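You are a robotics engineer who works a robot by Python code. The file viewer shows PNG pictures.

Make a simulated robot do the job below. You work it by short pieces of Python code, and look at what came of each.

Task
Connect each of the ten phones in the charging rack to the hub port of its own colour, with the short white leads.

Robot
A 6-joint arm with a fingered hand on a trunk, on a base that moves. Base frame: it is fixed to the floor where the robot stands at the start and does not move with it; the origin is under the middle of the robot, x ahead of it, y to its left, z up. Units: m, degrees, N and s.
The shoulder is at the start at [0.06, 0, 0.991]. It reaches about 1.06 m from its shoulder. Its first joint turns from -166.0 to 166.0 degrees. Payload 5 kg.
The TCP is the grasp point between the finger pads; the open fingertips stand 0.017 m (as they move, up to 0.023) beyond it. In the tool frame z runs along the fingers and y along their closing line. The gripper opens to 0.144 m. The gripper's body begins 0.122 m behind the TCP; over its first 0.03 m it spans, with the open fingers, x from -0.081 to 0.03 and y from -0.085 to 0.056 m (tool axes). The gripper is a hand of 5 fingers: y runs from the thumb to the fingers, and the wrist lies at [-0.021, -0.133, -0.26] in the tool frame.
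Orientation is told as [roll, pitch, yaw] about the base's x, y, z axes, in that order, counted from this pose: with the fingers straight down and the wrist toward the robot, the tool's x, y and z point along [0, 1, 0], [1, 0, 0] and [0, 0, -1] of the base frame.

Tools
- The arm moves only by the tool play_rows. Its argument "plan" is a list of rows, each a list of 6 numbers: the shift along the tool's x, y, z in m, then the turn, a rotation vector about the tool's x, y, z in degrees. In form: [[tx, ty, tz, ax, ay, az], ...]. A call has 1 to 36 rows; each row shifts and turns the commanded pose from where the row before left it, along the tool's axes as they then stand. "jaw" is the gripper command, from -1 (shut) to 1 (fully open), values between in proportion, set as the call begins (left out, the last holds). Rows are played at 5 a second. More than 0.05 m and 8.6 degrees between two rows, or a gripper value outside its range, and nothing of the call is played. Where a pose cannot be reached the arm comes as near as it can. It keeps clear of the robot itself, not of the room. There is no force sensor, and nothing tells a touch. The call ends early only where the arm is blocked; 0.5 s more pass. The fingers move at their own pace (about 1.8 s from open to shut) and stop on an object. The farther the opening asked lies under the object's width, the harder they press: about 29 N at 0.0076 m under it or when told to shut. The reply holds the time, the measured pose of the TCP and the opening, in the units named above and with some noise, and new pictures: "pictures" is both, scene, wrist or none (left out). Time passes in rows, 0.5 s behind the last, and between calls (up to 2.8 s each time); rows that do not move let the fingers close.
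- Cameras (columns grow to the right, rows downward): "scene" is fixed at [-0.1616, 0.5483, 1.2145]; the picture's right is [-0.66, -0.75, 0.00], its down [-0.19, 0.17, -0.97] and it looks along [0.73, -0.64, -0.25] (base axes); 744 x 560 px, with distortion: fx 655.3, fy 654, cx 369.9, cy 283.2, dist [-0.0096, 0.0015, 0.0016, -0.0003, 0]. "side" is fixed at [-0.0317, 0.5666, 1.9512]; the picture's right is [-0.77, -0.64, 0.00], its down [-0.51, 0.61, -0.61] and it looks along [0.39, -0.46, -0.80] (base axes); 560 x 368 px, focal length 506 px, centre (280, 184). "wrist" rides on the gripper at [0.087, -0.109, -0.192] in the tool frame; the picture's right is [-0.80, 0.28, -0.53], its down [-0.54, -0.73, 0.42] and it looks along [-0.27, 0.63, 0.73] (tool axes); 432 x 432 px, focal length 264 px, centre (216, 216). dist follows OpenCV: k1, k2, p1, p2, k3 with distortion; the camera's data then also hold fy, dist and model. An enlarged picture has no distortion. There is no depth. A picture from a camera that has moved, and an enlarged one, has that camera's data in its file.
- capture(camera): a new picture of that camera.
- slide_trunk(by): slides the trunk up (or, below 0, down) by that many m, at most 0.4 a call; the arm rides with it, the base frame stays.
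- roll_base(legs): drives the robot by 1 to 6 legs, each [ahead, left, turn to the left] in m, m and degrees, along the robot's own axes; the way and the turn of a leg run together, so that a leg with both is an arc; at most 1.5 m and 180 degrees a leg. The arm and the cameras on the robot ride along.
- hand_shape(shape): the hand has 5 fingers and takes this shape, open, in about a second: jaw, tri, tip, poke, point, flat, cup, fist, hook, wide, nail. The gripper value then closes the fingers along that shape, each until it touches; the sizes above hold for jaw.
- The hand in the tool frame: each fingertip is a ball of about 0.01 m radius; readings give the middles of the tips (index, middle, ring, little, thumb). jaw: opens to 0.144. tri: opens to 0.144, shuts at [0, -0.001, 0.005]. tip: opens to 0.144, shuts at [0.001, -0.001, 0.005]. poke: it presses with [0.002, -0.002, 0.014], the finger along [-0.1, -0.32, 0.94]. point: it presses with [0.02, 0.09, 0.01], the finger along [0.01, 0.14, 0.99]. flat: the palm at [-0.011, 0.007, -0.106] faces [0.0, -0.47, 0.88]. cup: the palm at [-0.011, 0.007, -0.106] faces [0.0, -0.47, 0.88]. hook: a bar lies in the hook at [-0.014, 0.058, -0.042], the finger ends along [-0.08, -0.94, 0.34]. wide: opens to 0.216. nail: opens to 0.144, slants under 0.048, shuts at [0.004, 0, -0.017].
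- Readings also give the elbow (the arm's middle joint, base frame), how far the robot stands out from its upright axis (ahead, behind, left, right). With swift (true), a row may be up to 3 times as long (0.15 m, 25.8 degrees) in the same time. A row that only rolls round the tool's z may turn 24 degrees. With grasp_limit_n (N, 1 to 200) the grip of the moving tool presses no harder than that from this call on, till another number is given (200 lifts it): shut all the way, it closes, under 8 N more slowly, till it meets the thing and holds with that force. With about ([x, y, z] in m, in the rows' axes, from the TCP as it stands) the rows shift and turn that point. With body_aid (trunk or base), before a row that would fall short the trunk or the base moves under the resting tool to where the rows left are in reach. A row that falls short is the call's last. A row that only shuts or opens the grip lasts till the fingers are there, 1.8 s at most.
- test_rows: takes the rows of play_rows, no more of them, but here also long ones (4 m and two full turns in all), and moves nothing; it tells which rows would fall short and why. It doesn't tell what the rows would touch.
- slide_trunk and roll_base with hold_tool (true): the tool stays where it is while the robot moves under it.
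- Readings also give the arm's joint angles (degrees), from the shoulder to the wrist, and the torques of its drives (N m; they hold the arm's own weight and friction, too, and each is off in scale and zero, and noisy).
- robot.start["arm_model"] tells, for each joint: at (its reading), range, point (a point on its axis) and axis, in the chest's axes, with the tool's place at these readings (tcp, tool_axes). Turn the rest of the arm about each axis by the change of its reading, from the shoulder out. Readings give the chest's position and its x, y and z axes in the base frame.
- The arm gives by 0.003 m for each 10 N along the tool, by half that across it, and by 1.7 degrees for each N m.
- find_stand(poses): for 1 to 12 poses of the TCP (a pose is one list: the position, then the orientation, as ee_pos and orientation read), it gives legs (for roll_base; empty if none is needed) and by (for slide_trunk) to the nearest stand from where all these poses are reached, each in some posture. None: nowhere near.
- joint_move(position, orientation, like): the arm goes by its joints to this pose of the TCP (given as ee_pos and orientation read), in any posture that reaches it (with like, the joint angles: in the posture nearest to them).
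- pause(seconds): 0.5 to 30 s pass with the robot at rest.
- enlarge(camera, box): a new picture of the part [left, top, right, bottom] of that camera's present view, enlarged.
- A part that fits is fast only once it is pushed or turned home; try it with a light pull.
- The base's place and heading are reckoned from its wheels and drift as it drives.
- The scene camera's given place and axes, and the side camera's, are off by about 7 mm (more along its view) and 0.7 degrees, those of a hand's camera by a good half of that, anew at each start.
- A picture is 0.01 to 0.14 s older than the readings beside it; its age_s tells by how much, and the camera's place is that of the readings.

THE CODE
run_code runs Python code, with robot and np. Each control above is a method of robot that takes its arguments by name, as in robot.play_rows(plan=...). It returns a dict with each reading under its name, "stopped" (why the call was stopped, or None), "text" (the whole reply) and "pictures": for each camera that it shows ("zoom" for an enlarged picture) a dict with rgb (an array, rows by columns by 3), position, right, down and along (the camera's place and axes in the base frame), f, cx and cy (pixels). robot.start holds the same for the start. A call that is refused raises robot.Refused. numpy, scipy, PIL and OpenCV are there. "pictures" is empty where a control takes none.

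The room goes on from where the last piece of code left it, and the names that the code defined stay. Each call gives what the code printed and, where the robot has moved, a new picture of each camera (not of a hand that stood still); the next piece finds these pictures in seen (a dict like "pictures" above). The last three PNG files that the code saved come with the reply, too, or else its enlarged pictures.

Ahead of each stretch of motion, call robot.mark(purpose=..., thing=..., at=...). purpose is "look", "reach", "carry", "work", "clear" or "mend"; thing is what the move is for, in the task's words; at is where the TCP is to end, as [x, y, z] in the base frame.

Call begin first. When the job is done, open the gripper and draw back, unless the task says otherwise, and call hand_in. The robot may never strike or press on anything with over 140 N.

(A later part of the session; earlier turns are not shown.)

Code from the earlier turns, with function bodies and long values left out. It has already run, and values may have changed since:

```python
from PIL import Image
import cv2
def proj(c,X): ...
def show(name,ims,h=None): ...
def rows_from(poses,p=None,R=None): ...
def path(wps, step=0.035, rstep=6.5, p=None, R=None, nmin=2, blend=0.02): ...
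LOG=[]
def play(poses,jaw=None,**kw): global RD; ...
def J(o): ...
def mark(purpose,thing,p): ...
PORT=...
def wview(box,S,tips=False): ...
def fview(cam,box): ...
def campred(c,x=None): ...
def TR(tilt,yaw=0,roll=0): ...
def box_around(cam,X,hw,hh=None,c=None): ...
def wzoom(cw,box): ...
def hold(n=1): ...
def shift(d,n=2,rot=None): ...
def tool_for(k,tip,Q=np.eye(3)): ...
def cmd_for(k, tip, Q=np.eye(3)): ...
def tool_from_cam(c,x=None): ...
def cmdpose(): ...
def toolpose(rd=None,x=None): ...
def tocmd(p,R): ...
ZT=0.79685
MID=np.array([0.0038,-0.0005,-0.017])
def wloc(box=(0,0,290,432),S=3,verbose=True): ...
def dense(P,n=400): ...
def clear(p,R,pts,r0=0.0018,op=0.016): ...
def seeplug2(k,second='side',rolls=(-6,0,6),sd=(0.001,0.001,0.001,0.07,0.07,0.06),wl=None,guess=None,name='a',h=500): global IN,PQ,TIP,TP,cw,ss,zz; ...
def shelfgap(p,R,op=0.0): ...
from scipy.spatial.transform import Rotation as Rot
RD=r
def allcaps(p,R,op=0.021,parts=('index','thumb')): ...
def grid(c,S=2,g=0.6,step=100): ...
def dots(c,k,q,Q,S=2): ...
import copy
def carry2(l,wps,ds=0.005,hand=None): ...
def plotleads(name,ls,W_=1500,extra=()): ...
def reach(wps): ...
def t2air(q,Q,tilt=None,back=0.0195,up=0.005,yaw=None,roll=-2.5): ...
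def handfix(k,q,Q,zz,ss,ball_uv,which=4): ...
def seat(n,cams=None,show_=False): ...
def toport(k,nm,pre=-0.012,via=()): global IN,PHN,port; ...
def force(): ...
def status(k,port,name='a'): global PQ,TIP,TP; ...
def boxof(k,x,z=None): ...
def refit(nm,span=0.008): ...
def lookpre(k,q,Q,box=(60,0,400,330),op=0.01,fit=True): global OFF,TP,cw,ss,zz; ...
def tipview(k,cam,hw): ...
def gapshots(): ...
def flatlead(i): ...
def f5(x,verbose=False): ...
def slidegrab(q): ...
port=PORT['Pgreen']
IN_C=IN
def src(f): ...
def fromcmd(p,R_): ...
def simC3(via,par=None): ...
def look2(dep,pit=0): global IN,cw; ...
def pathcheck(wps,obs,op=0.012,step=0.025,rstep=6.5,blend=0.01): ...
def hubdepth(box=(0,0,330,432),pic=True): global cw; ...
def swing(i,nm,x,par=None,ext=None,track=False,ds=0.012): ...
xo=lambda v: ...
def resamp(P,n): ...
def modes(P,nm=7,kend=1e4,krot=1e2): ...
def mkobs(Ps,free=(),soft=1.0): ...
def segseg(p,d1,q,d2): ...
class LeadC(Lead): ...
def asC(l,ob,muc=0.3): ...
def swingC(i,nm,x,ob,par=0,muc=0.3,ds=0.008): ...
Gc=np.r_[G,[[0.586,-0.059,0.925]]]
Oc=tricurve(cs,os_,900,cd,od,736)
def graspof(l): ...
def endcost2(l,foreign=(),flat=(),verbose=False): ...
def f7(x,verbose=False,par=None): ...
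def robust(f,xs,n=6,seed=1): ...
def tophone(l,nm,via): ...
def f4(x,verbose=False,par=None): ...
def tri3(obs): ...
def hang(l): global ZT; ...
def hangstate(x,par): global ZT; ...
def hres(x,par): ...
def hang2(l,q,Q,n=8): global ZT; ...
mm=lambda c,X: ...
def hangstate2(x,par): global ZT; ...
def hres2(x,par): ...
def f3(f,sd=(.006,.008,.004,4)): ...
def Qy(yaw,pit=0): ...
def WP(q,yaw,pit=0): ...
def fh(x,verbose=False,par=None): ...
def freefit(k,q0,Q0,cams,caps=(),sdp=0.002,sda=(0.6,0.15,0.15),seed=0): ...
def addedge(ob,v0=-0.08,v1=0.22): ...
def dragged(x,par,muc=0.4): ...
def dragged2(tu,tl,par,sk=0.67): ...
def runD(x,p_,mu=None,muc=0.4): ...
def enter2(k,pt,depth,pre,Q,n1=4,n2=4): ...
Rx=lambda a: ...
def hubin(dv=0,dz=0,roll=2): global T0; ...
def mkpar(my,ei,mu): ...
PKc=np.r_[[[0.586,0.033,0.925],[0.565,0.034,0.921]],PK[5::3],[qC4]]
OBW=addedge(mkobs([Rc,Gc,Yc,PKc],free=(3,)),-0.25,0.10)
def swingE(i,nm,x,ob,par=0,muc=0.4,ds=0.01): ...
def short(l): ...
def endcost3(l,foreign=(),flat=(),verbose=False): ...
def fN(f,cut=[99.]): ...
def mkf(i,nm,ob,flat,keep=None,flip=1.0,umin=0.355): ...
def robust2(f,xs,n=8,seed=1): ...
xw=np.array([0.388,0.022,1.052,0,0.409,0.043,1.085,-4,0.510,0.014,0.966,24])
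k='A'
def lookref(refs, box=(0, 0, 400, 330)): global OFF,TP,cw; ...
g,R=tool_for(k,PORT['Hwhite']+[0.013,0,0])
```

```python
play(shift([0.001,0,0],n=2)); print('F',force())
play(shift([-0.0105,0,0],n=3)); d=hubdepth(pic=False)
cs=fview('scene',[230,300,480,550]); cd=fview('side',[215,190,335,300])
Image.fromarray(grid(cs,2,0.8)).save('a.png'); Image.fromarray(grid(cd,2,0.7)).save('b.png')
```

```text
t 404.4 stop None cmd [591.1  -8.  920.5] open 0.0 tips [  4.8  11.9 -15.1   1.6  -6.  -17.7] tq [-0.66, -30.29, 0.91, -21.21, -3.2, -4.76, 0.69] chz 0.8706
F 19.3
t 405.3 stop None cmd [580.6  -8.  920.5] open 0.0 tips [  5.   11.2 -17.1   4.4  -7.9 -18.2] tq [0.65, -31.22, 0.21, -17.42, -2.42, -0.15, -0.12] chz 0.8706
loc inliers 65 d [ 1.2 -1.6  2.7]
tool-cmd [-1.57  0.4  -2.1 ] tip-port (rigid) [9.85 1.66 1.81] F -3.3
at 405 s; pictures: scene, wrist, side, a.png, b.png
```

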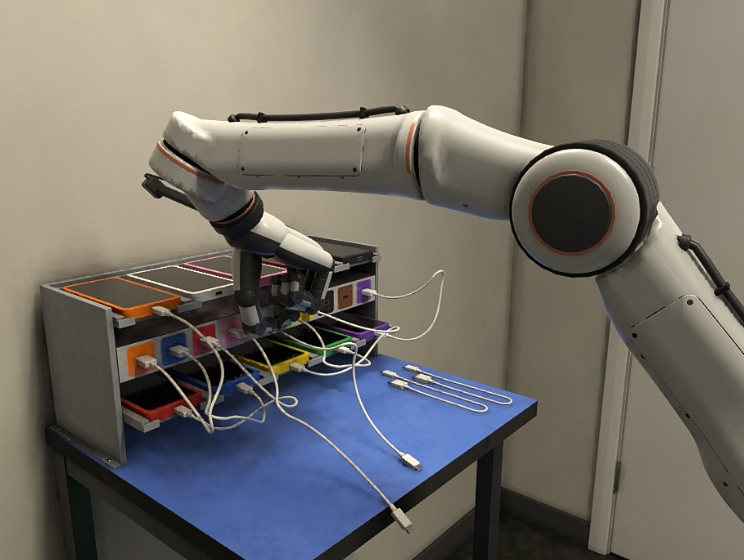

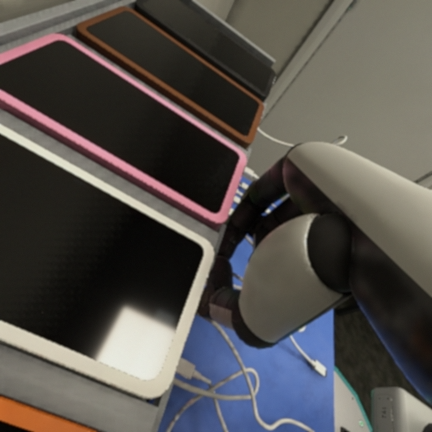

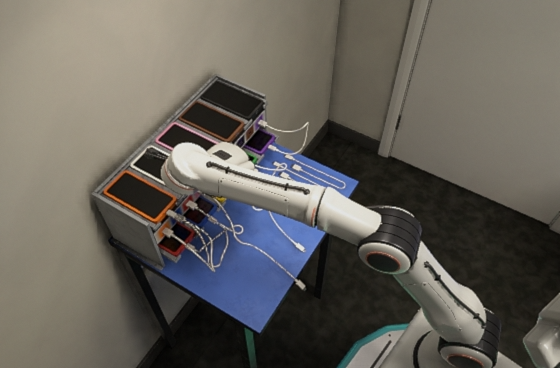

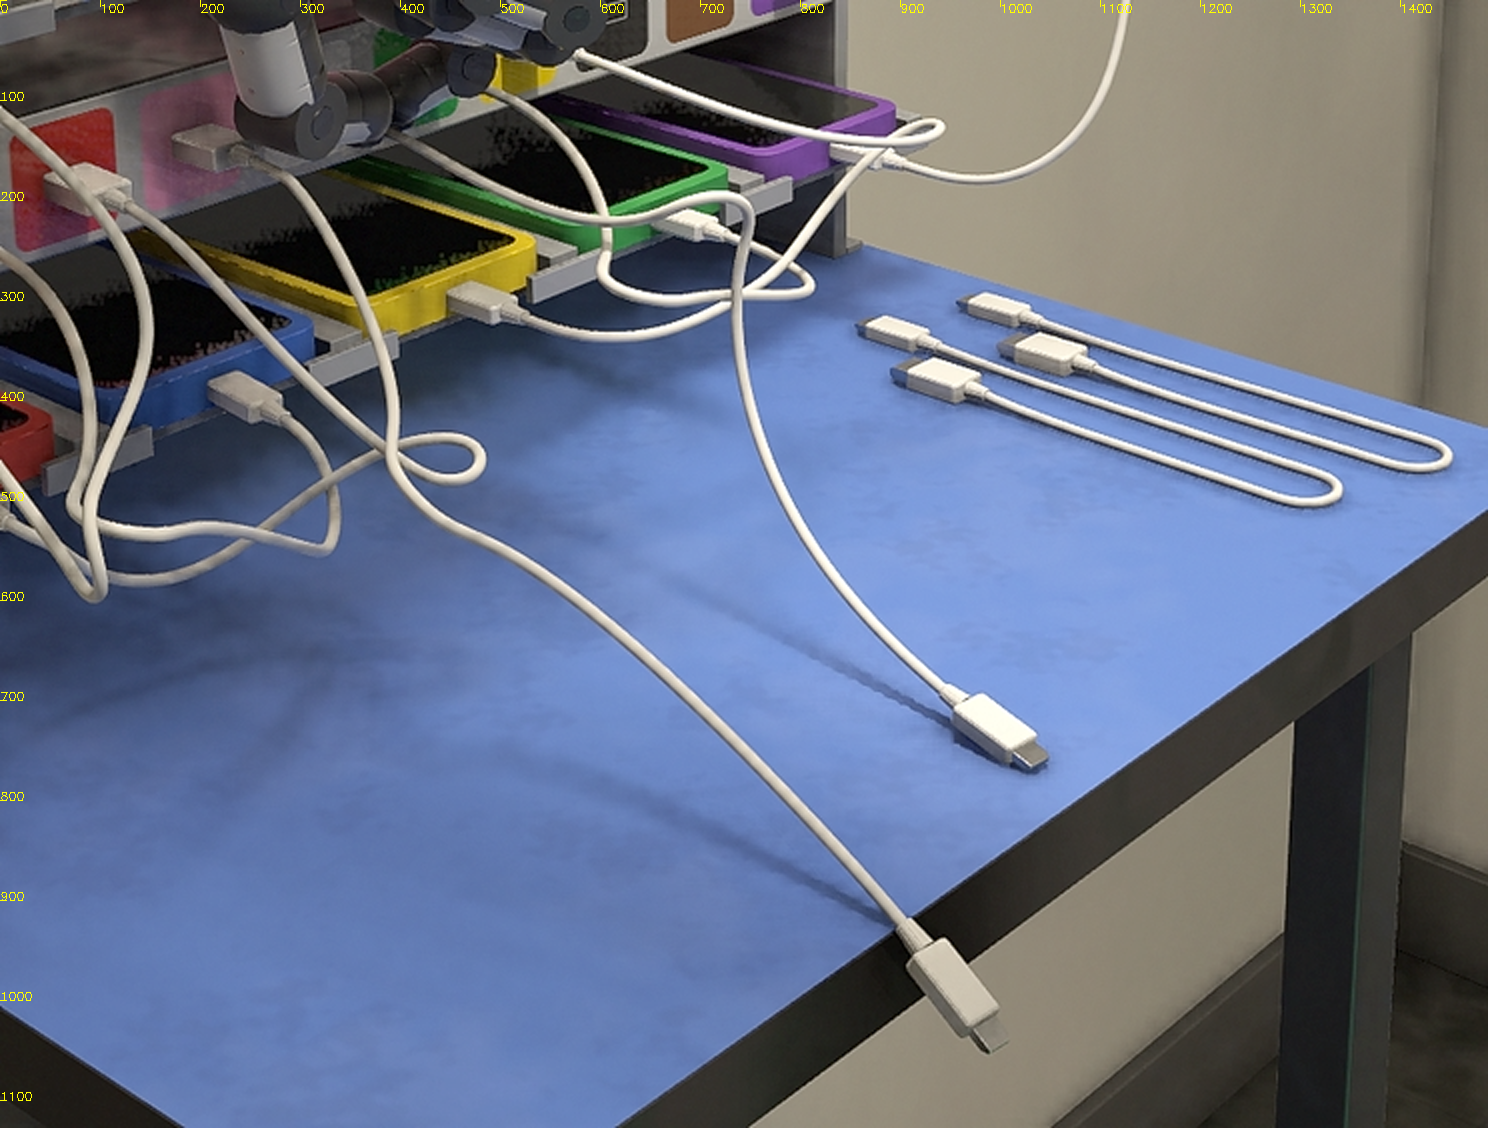

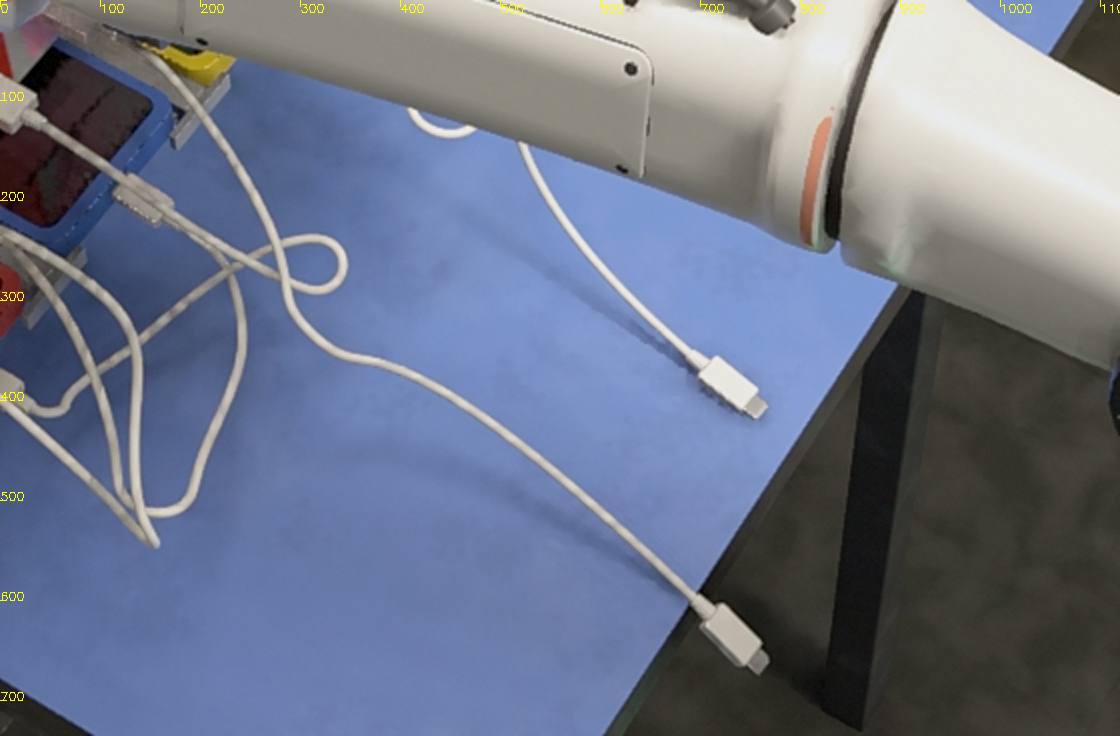

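```python
Xc=tri3([(cs,np.array((945,690))/2),(cd,np.array((692,355))/2)])
cs2=fview('scene',box_around('scene',Xc-[0.017,0,0.004],30)); cd2=fview('side',box_around('side',Xc-[0.017,0,0.004],14))
Qg=Rot.from_euler('xyz',[0,12,175],degrees=True).as_matrix(); qC7,QC7=freefit('C',Xc+Qg[:,0]*0.019,Qg,[cs2,cd2],sdp=0.001,sda=(0.2,0.1,0.1))
show('a',[dots(cs2,'C',qC7,QC7),dots(cd2,'C',qC7,QC7)],500)
sims=[swingE(7,'Hwhite',xw,OBW,p_) for p_ in range(3)]
l7=carry2(copy.deepcopy(sims[2]),[(qC7,QC7@Rx(180))],ds=0.004); WH=l7.xs.copy()
im=cs['rgb'].copy(); cv2.polylines(im,[(proj(cs,WH)+.5).astype(np.int32)],False,(255,0,0),1); cv2.polylines(im,[(proj(cs,PKc)+.5).astype(np.int32)],False,(255,0,255),1); show('b',[im],600)
print(np.round(WH[::2]*1e3).astype(int).tolist())
```

```text
[365.7 -20.9 807.2] [np.float64(0.5), np.float64(0.5)]
free [348.9 -19.7 802.3] [  1.8   8.8 171.7] 73.8
[[586, -13, 925], [563, -13, 922], [540, -14, 917], [517, -15, 914], [493, -16, 915], [471, -16, 923], [459, -34, 919], [462, -35, 896], [457, -33, 873], [446, -31, 853], [430, -29, 835], [411, -27, 822], [390, -25, 812], [367, -22, 805]]
at 405 s; pictures: a.png, b.png
```

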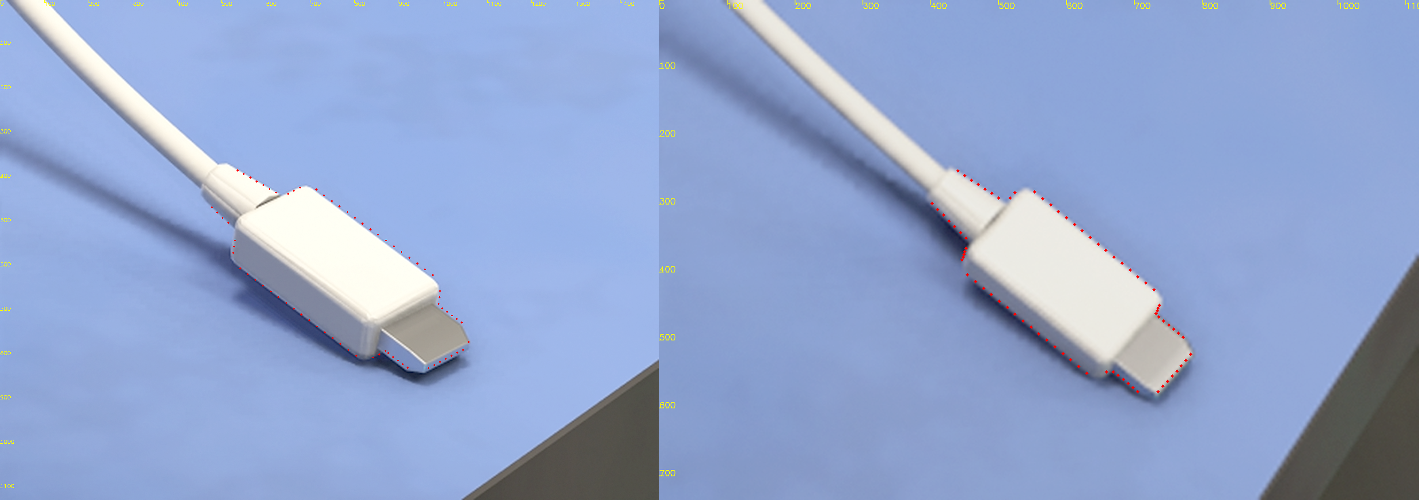

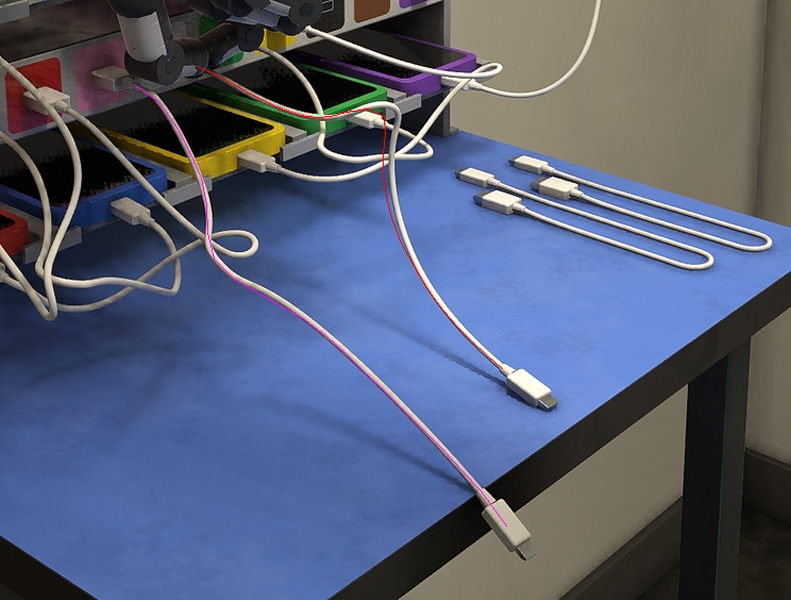

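```python
k='C'; q,Q=qC7,QC7
for tl in (2,-4,-10):
    g,R=t2air(q,Q,tilt=tl,back=0.0212,up=0.0065); print(tl,np.round(g*1e3,1),clear(g,R,dense(WH[:-4],100),op=0.014),min(clear(g,R,dense(PKc,100),op=0.014).values()),min(clear(g,R,dense(Gc,100),op=0.014).values()))
OFF=np.array([0.0037,-0.0021,-0.0022])
g,R=t2air(q,Q,tilt=-5,back=0.0212,up=0.0065); g1=g-OFF+[-0.004,0,0.018]
p0,R0=cmdpose()
wps=[(p0+[-0.008,0,0.02],R0),(np.array([0.51,-0.01,0.965]),TR(8,25,-2.5)),(np.array([0.42,-0.015,0.955]),TR(5,85,-2.5)),(np.array([0.355,-0.02,0.88]),TR(-2,145,-2.5)),(g1+[-0.008,0,0.02],R),(g1,R)]
pp=pathcheck(wps,dict(own=dense(WH,150),pink=dense(PKc,100),grn=dense(Gc,100)),step=0.03,rstep=11,blend=0.012,op=0.014)
print(robot.test_rows(plan=rows_from(pp+[tocmd(g-OFF,R)]))['text'][:300])
```

```text
2 [372.9 -22.  795. ] {'index': 34.0, 'thumb': 33.2, 'middle': 10.3, 'ring': 2.1, 'little': -4.6, 'palm': 2.7} 21.1 4.6
-4 [374.7 -22.2 795.4] {'index': 33.8, 'thumb': 33.1, 'middle': 13.1, 'ring': 7.8, 'little': 3.3, 'palm': 15.1} 21.6 10.8
-10 [376.4 -22.5 796. ] {'index': 33.7, 'thumb': 33.1, 'middle': 16.1, 'ring': 13.6, 'little': 11.5, 'palm': 27.9} 21.8 16.9
[575 -13 928] 0 own ind 15 | pink thu 15 | grn ind 21 rack 14.1 cam [ 645  103 1128]
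[562 -13 940] 4 own ind 26 | pink thu 28 | grn ind 32 rack 24.0 cam [ 621  108 1140]
[540 -14 948] 13 own ind 36 | pink thu 44 | grn ind 44 rack 39.9 cam [ 578  115 1149]
[516 -14 957] 23 own ind 49 | pink thu 65 | grn ind 53 rack 59.0 cam [ 527  118 1158]
[497 -15 958] 34 own thu 43 | pink thu 80 | grn ind 56 rack 69.5 cam [ 481  118 1158]
[479 -16 956] 46 own thu 38 | pink ind 92 | grn ind 57 rack 76.9 cam [ 436  113 1155]
[459 -17 954] 59 own ind 35 | pink ind 99 | grn ind 59 rack 87.6 cam [ 391  102 1152]
[439 -18 952] 72 own ind 32 | pink ind 107 | grn ind 59 rack 102.3 cam [ 346   84 1149]
[420 -19 948] 86 own ind 35 | pink ind 112 | grn ind 59 rack 115.5 cam [ 306   61 1145]
[405 -20 932] 99 own ind 33 | pink ind 108 | grn ind 52 rack 129.6 cam [ 273   36 1125]
[391 -21 916] 113 own ind 37 | pink ind 104 | grn ind 51 rack 144.3 cam [ 246    8 1106]
[377 -22 900] 125 own rin 36 | pink ind 93 | grn mid 54 rack 148.7 cam [ 227  -21 1088]
[364 -23 884] 137 own rin 35 | pink ind 83 | grn rin 51 rack 155.4 cam [ 214  -49 1071]
[356 -24 869] 148 own lit 28 | pink ind 74 | grn lit 46 rack 152.1 cam [ 211  -75 1054]
[358 -24 852] 158 own lit 20 | pink ind 62 | grn lit 31 rack 143.9 cam [ 220  -99 1036]
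[359 -24 838] 167 own lit 23 | pink ind 53 | grn lit 23 rack 137.7 cam [ 231 -117 1020]
[363 -24 824] 171 own lit 25 | pink ind 44 | grn lit 18 rack 131.2 cam [ 241 -126 1005]
[368 -24 811] 171 own ind 15 | pink ind 35 | grn lit 15 rack 123.8 cam [ 246 -126  992]
every row is in reach
fingertips at the last pose, as now bent (base frame): [[0.36, 0.04, 0.812], [0.371, 0.023, 0.879], [0.394, 0.018, 0.891], [0.41, 0.017, 0.899], [0.361, 0.022, 0.812]]
at 405 s; pictures: scene, wrist, side
```

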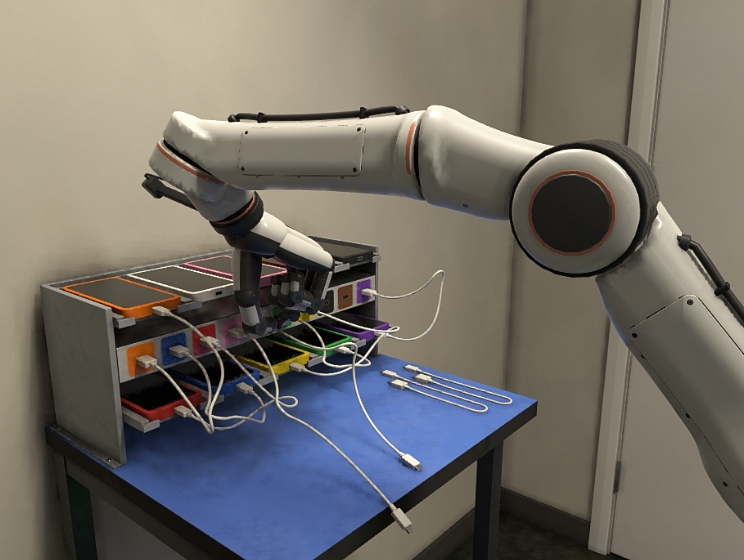

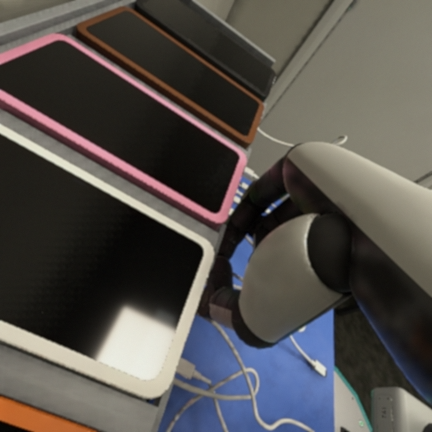

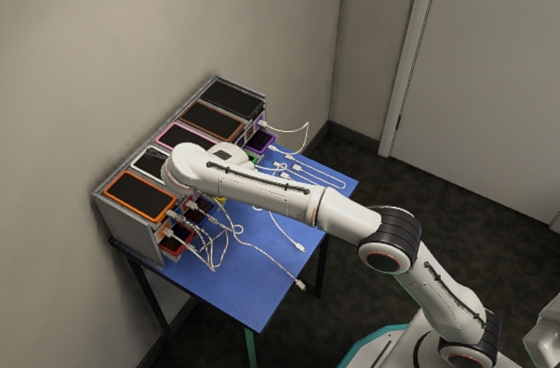

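```python
wps=[(p0+[-0.008,0,0.02],R0),(np.array([0.51,-0.01,0.96]),TR(8,25,-2.5)),(np.array([0.425,-0.015,0.95]),TR(5,85,-2.5)),(np.array([0.365,-0.02,0.88]),TR(-2,145,-2.5)),(g1+[-0.004,0,0.02],R),(g1,R)]
mark('clear','lead in the white hub port',tocmd(*wps[0])[0])
play(hold(2),jaw=J(0.014))
mark('reach','phone plug of the white lead',tocmd(g-OFF,R)[0])
play(path([tocmd(*w) for w in wps],step=0.03,rstep=11,blend=0.012),swift=True)
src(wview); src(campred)
cw=campred(wview((100,130,330,360),3)) if False else None
c_=wview((140,190,290,340),3); cw=dict(c_); l_=campred(c_); cw.update(p=l_['p'],R=l_['R'])
zz=wzoom(cw,box_around('wrist',q,45)); ss=fview('scene',box_around('scene',q+[0.01,0,0.01],40))
p,R_=tool_from_cam(cw); f=np.array(RD['fingertips']); im=grid(dict(ss),2)
for j in (0,4): uv=proj(ss,p+R_@f[j]); cv2.circle(im,tuple((uv*2).astype(int).tolist()),int(2*0.01*ss['f']/np.linalg.norm(p-ss['p'])),(255,0,0),1)
Image.fromarray(im).save('b.png'); show('a',[dots(zz,k,q,Q),dots(ss,k,q,Q)],560)
```

```text
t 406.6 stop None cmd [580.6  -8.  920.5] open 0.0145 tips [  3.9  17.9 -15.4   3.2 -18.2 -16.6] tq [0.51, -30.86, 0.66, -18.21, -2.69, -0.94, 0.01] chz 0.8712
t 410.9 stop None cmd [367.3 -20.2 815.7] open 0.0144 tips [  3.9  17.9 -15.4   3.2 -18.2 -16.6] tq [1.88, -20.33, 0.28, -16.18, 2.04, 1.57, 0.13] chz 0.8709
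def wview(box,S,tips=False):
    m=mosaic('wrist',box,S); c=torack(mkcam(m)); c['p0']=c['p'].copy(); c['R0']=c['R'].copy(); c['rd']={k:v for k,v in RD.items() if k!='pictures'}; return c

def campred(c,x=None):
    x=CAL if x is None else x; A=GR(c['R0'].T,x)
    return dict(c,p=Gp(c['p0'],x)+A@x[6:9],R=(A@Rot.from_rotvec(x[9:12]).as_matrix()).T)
at 411 s; pictures: scene, wrist, side, b.png, a.png
```

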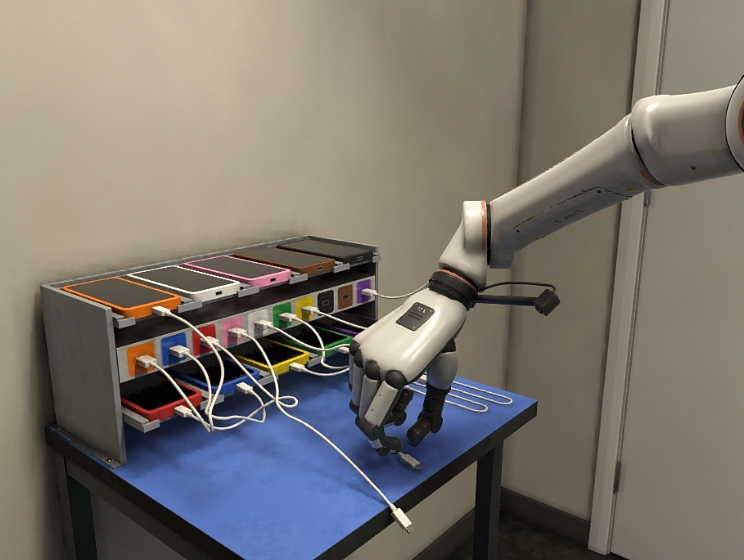

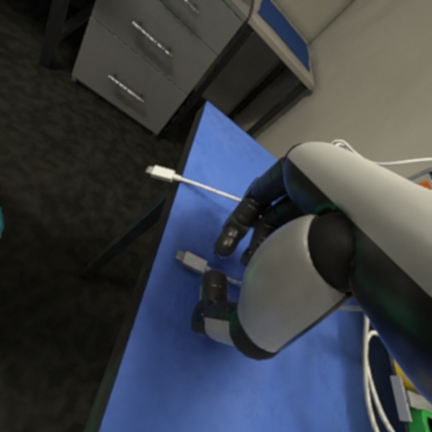

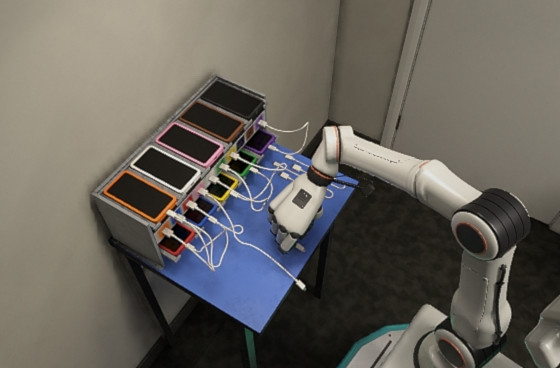

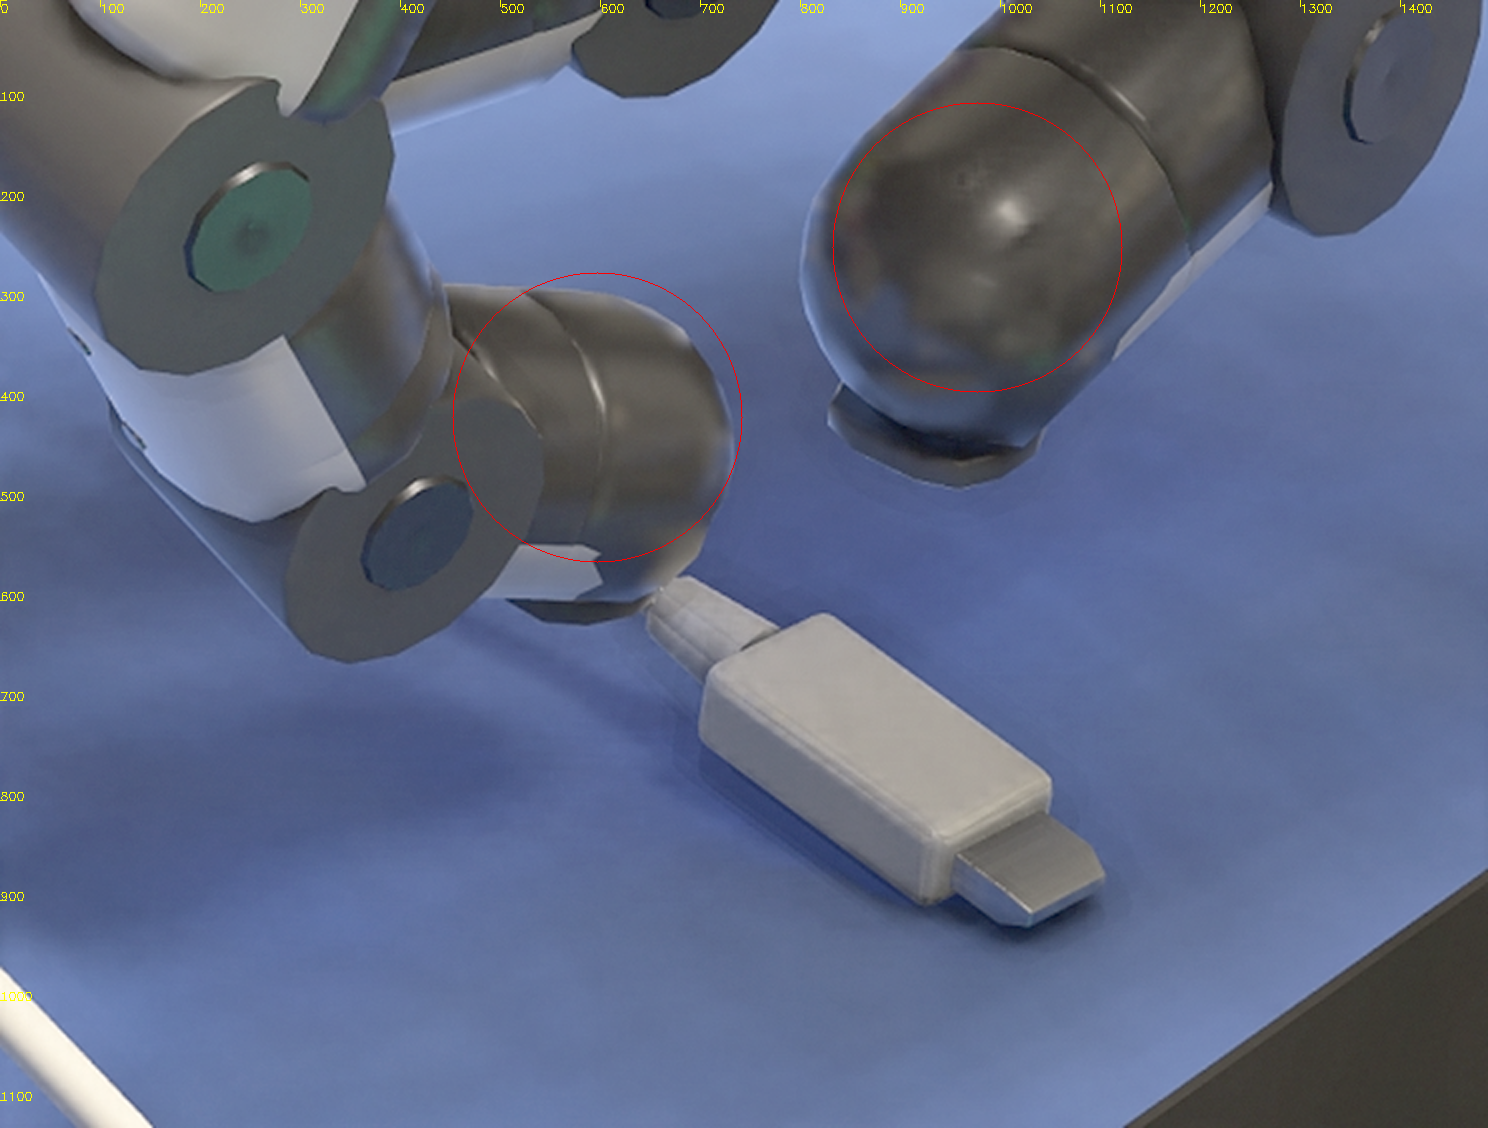

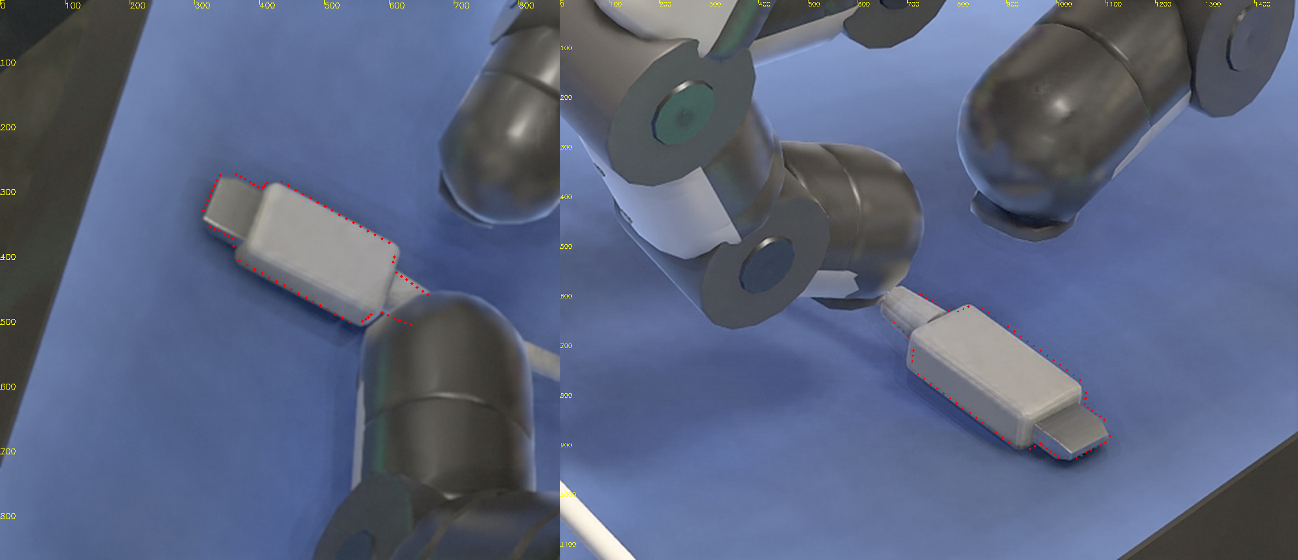

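```python
q,Q=freefit('C',qC7,QC7,[ss,fview('side',box_around('side',qC7,14))],caps=allcaps(p,R_,0.014),sdp=0.0005,sda=(0.05,0.04,0.04))
if np.linalg.norm(q-qC7)>0.002: print('moved')
ph,Rh,d=handfix(k,q,Q,zz,ss,np.array([960,277])/2,4); OFF=ph-cmdpose()[0]
g,R=t2air(q,Q,tilt=-5,back=0.0215,up=0.0068); print(np.round((g-ph)*1e3,1), 'ball height',np.round((g+R@MID)[2]-ZT,4))
if np.linalg.norm(OFF-[0.0037,-0.0021,-0.0022])<0.005:
    play(path([tocmd(g-OFF+[-0.0005,0,0.006],R),tocmd(g-OFF,R)],step=0.006,blend=0.003))
    play(hold(2),jaw=-1,grasp_limit_n=10)
    IN=IN_C
    c_=wview((140,190,290,340),3); cw=dict(c_); l_=campred(c_); cw.update(p=l_['p']+d,R=l_['R'])
    show('a',[wzoom(cw,box_around('wrist',q,45)),fview('scene',box_around('scene',q+[0.01,0,0.005],34))],560)
```

```text
free [349.4 -19.6 802.3] [  2.1   8.6 172.3] 65.8
hand - reading [ 1.07  1.51 -1.92] res 0.52 [-3.7  0. ] hand - cmd [-0.24 -2.85 -6.12]
[  8.8   1.1 -13.8] ball height 0.0154
at 411 s; pictures: 3473_zoom.png
```

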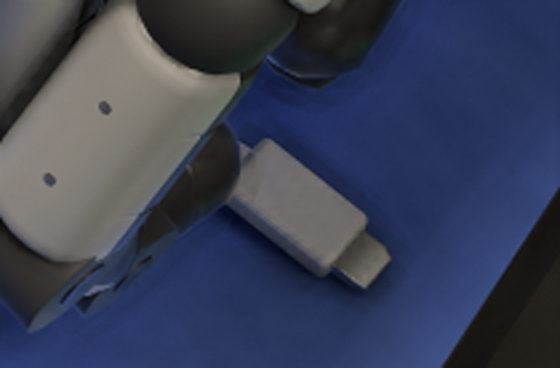

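```python
play(path([tocmd(g-OFF+[-0.001,0,0.008],R),tocmd(g-OFF,R)],step=0.006,blend=0.003))
play(hold(2),jaw=-1,grasp_limit_n=10)
IN=IN_C
c_=wview((140,190,290,340),3); cw=dict(c_); l_=campred(c_); cw.update(p=l_['p']+d,R=l_['R'])
show('a',[wzoom(cw,box_around('wrist',q,45)),fview('scene',box_around('scene',q+[0.01,0,0.005],34))],560)
```

```text
t 412.1 stop None cmd [376.1 -19.1 801.8] open 0.0144 tips [  3.9  17.9 -15.4   3.2 -18.2 -16.6] tq [0.94, -20.21, 0.37, -15.9, 2.02, 1.64, 0.04] chz 0.8709
t 413.6 stop None cmd [376.1 -19.1 801.8] open 0.0 tips [  5.5   6.7 -15.6   3.5 -10.6 -17.3] tq [0.69, -20.55, 0.41, -16.39, 1.93, 1.66, 0.1] chz 0.8709
at 414 s; pictures: scene, wrist, side, a.png
```

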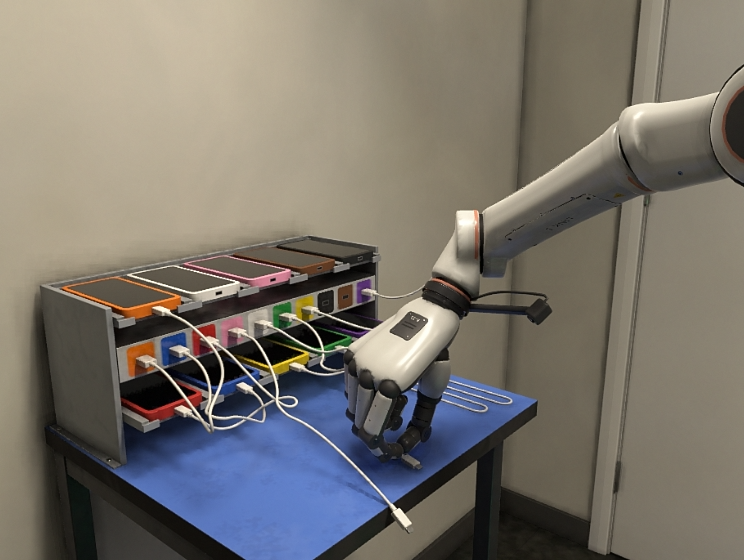

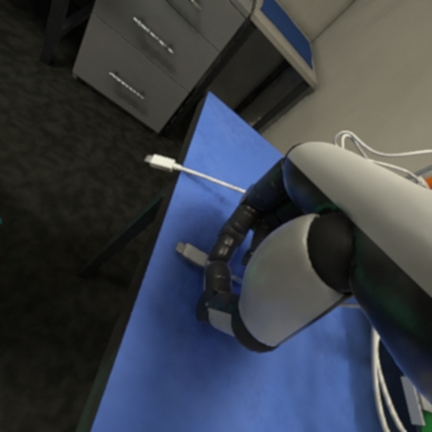

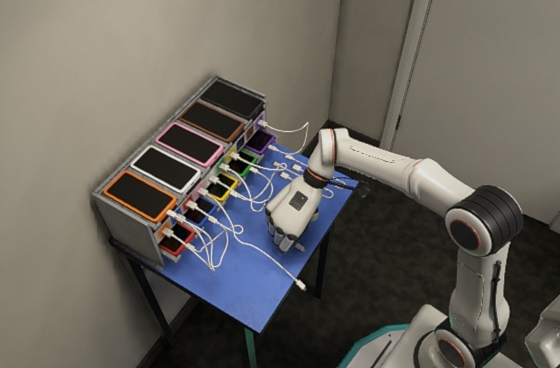

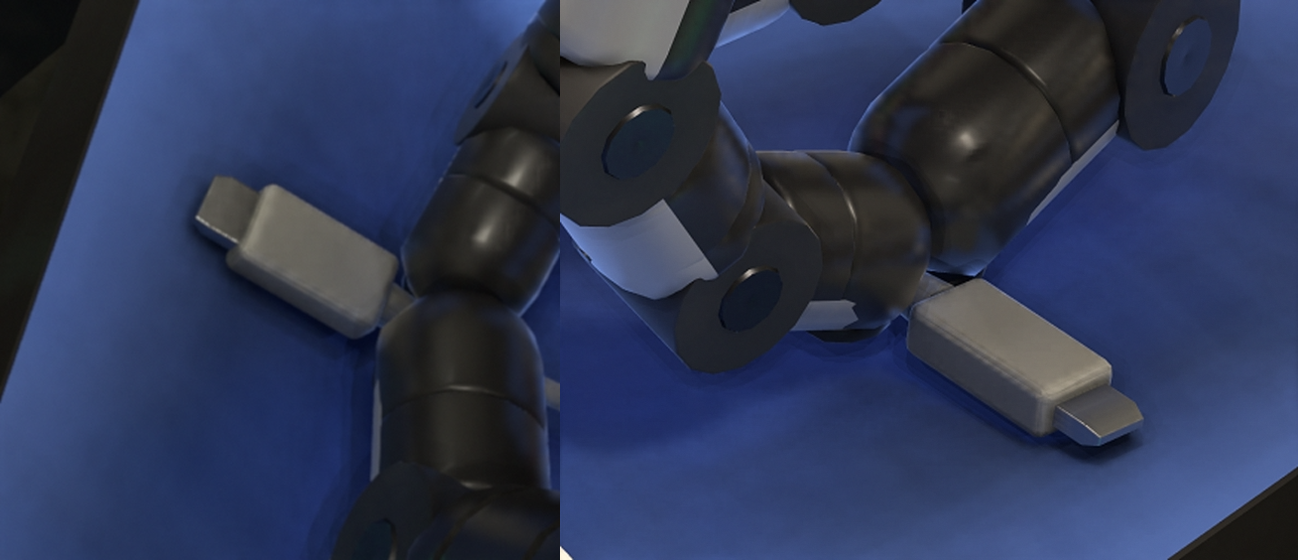

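```python
ls=[]
opts=[[((0.36,-0.015,0.84),168),((0.385,0.0,0.90),135),((0.43,0.03,0.965),90),((0.52,0.04,0.995),35)],
      [((0.36,-0.015,0.84),168),((0.385,0.03,0.90),135),((0.43,0.08,0.965),90),((0.52,0.08,0.995),35)],
      [((0.36,-0.015,0.84),168),((0.375,-0.01,0.92),135),((0.42,0.0,1.0),90),((0.52,0.03,1.0),35)],
      [((0.36,-0.015,0.84),168),((0.37,0.0,0.90),120),((0.41,0.03,0.96),70),((0.52,0.04,0.995),35)]]
for o in opts:
    m=tophone(l7,'Pwhite',o); ls.append(m); print(round(m.amax*1e3),np.round((m.loops()[3][-1]-l7.loops()[3][-1])*1e3),np.round(m.xs[13]*1e3))
plotleads('a',ls,extra=m.loops())
```

```text
twist Nmm [0.14, 0.64, 0.72, 0.68, 0.65, 0.82]
12 [0. 0. 0.] [480. -11. 896.]
twist Nmm [0.14, 0.73, 0.76, 0.7, 0.65, 0.82]
12 [0. 0. 0.] [480. -11. 896.]
twist Nmm [0.14, 0.57, 0.5, 0.66, 0.66, 0.82]
12 [0. 0. 0.] [480. -11. 896.]
twist Nmm [0.14, 0.43, 0.42, 0.66, 0.65, 0.81]
12 [0. 0. 0.] [480. -10. 896.]
at 414 s; pictures: a.png
```

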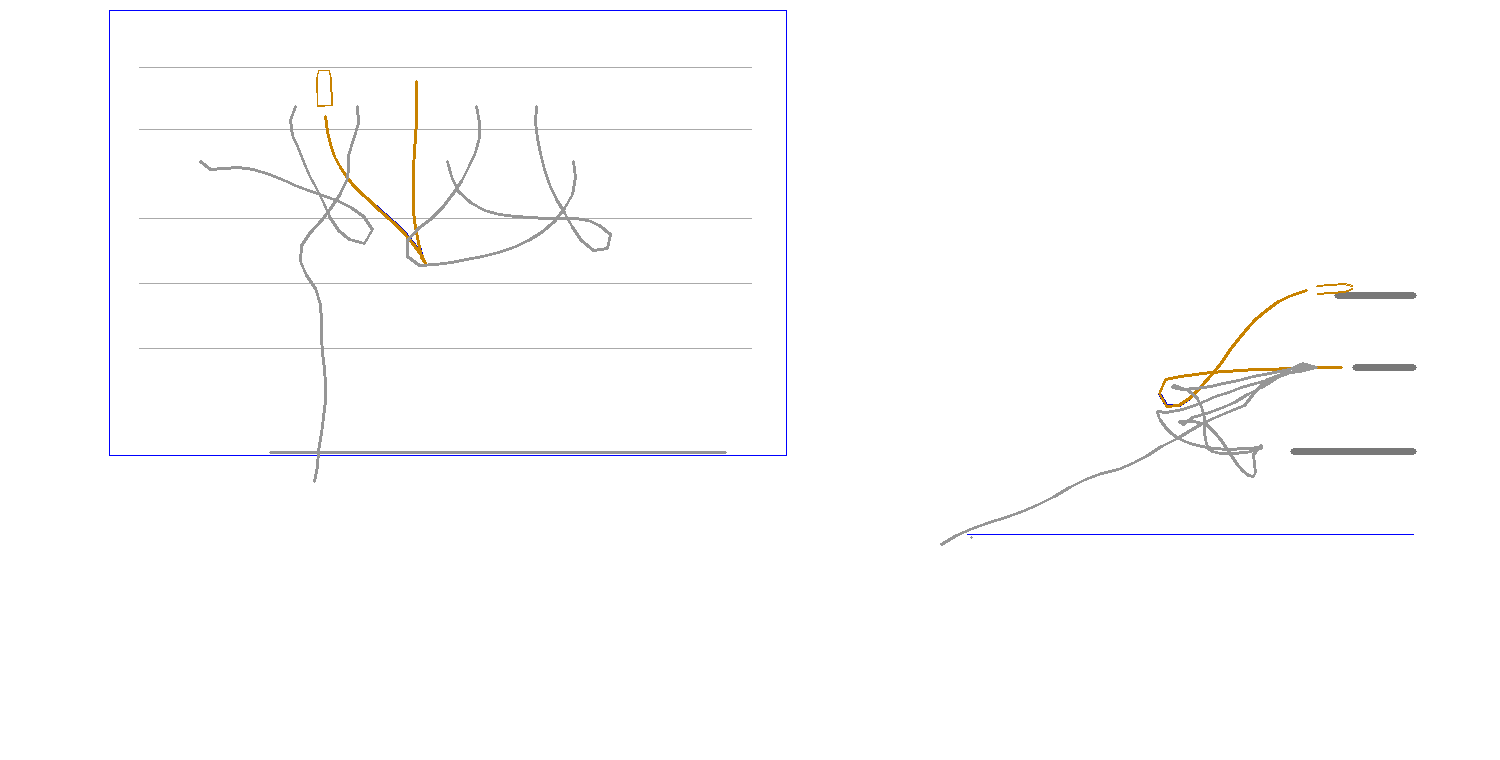

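```python
WL=m.xs.copy()
OFF=np.array([-0.001,-0.002,-0.005])
W=[WP((0.352,-0.017,0.835),168,-8),WP((0.368,0.0,0.90),122,-3),WP((0.415,0.028,0.962),72,0),WP((0.525,0.042,0.992),30,0)]
pp=pathcheck(W,dict(pink=dense(PKc,100),org=dense(Oc,100)),op=0,step=0.024,rstep=8,blend=0.015)
t_=robot.test_rows(plan=rows_from(pp))['text']; print(t_[:150])
if t_.startswith('every'):
    mark('carry','phone plug to the white phone',tocmd(*tool_for(k,PORT['Pwhite']-[0.012,0,0]))[0])
    play(pp,swift=True)
    seeplug2(k,'scene',wl=wloc((0,0,380,380)),sd=(0.0015,0.002,0.002,0.1,0.12,0.12),rolls=(-12,0,12))
```

```text
[372 -23 805] 171 pink ind 32 | org pal 132 rack 117.0 cam [ 253 -125  988]
[373 -23 819] 169 pink ind 40 | org rin 131 rack 116.4 cam [ 256 -123 1005]
[373 -22 832] 165 pink ind 48 | org rin 132 rack 117.4 cam [ 253 -116 1019]
[374 -22 841] 158 pink ind 53 | org rin 136 rack 120.4 cam [ 246 -102 1029]
[375 -22 852] 150 pink ind 60 | org ind 139 rack 123.8 cam [ 240  -86 1041]
[376 -22 863] 142 pink ind 67 | org ind 136 rack 128.4 cam [ 235  -68 1053]
[377 -21 875] 133 pink ind 76 | org ind 135 rack 136.2 cam [ 234  -47 1067]
[378 -21 887] 124 pink ind 86 | org ind 136 rack 140.4 cam [ 236  -26 1081]
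[383 -17 899] 115 pink ind 94 | org ind 138 rack 144.9 cam [ 242   -1 1094]
[388 -12 911] 105 pink ind 99 | org ind 140 rack 146.8 cam [ 252   25 1106]
[393  -8 923] 95 pink ind 105 | org ind 144 rack 143.7 cam [ 266   50 1119]
[399  -3 934] 86 pink ind 112 | org ind 148 rack 138.7 cam [ 282   73 1131]
[404   2 946] 76 pink ind 117 | org ind 150 rack 136.0 cam [ 302   93 1143]
[417   6 954] 68 pink ind 114 | org ind 146 rack 127.4 cam [ 330  112 1152]
[436  11 960] 59 pink ind 107 | org thu 136 rack 114.0 cam [ 365  128 1158]
[453  15 965] 52 pink ind 99 | org thu 123 rack 103.2 cam [ 399  140 1164]
[469  19 970] 45 pink ind 91 | org thu 111 rack 94.7 cam [ 430  149 1169]
[483  22 975] 39 pink ind 86 | org thu 99 rack 87.8 cam [ 458  156 1173]
[494  25 978] 34 pink ind 82 | org thu 90 rack 81.8 cam [ 480  160 1177]
[502  27 981] 30 pink ind 80 | org thu 84 rack 76.9 cam [ 497  163 1179]
every row is in reach
fingertips at the last pose, as now bent (base frame): [[0.498, 0.096, 1.004], [0.469, 0.093, 1.057], [0.446, 0.081, 1.063], [0.
t 418.8 stop None cmd [506.9  31.3 988.6] open 0.0 tips [  5.5   6.7 -15.6   3.5 -10.6 -17.3] tq [0.63, -21.86, -0.26, -18.77, -2.43, -1.48, -0.03] chz 0.8709
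loc inliers 234 d [ 0.1 -0.9 -0.3]
   [522.97  42.35 993.88] [-4.7 -8.5 32.1] 36.0 0.11
   [522.95  42.42 993.93] [-5.2 -8.5 31.9] 35.3 0.16
   [522.9   42.47 993.99] [-3.9 -7.7 31.5] 34.2 -0.04
  ref [523.04  42.37 993.91] [-4.2 -8.  31.5] du 0.26 n [68, 51] med 0.22 sd [0.06 0.04 0.04 0.26 0.24 0.2 ]
in hand [25.22 -0.94 -6.98] [ -1.3 -15.3   0.9] tip [537.73  51.37 996.34] tool-cmd [-3.85 -2.31 -4.95]
balls in plug frame [-19.8  -7.5   8.6] [-21.5   9.8  10.6]
at 419 s; pictures: scene, wrist, side, a.png
```

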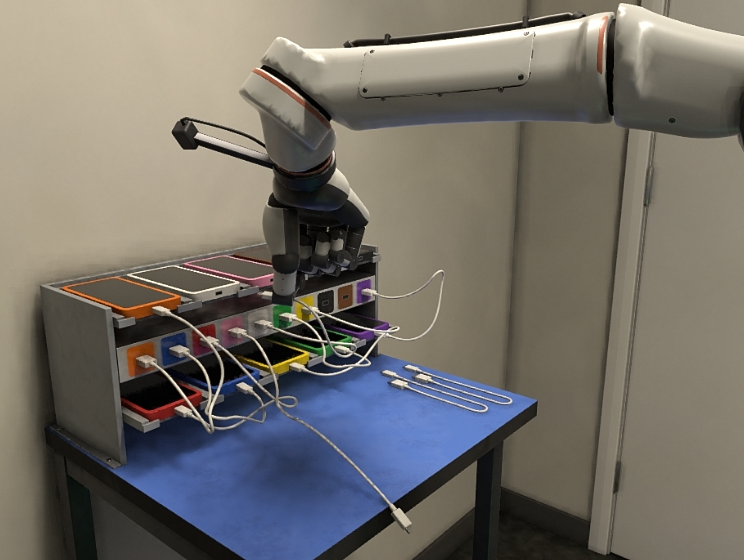

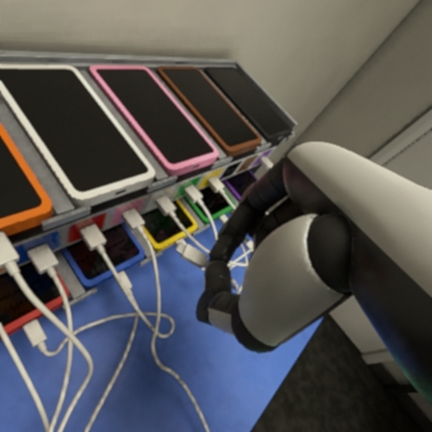

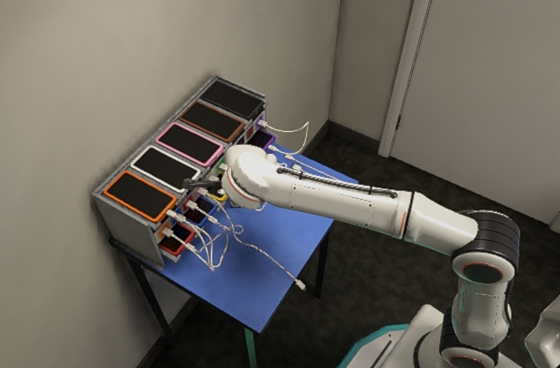

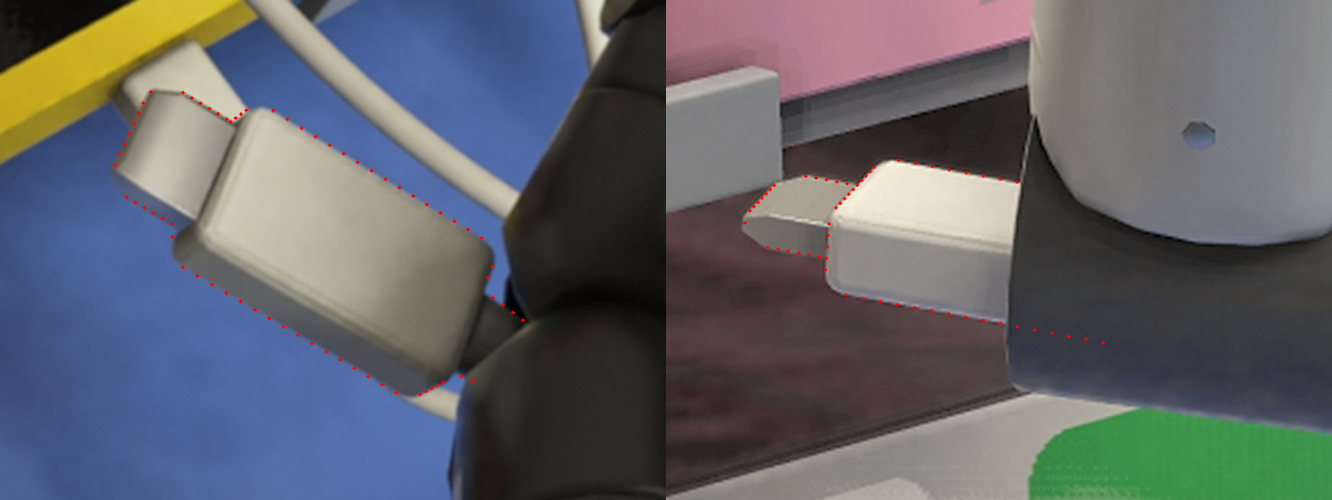

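```python
for pt in (0,2,4,6):
    Qp=Qy(0,pt); print(pt,[reach([fromcmd(*cmd_for(k,PORT['Pwhite']+[d_,0,0],Qp))])[:90] for d_ in (-0.012,0.004,0.017)])
g,R=tool_for(k,PORT['Pwhite']+[0.009,0,0]); print(shelfgap(g,R),clear(g,R,dense(Oc,100),op=0))
```

```text
0 ['ok', 'ok', 'ok']
2 ['ok', 'ok', 'ok']
4 ['ok', 'ok', 'ok']
6 ['ok', 'ok', 'ok']
{'index': 18.9, 'thumb': 19.1, 'middle': 43.9, 'ring': 70.6, 'little': 94.4, 'palm': 82.1} {'index': 92.0, 'thumb': 38.0, 'middle': 93.6, 'ring': 90.5, 'little': 98.9, 'palm': 131.5}
at 419 s; pictures: scene, wrist, side
```

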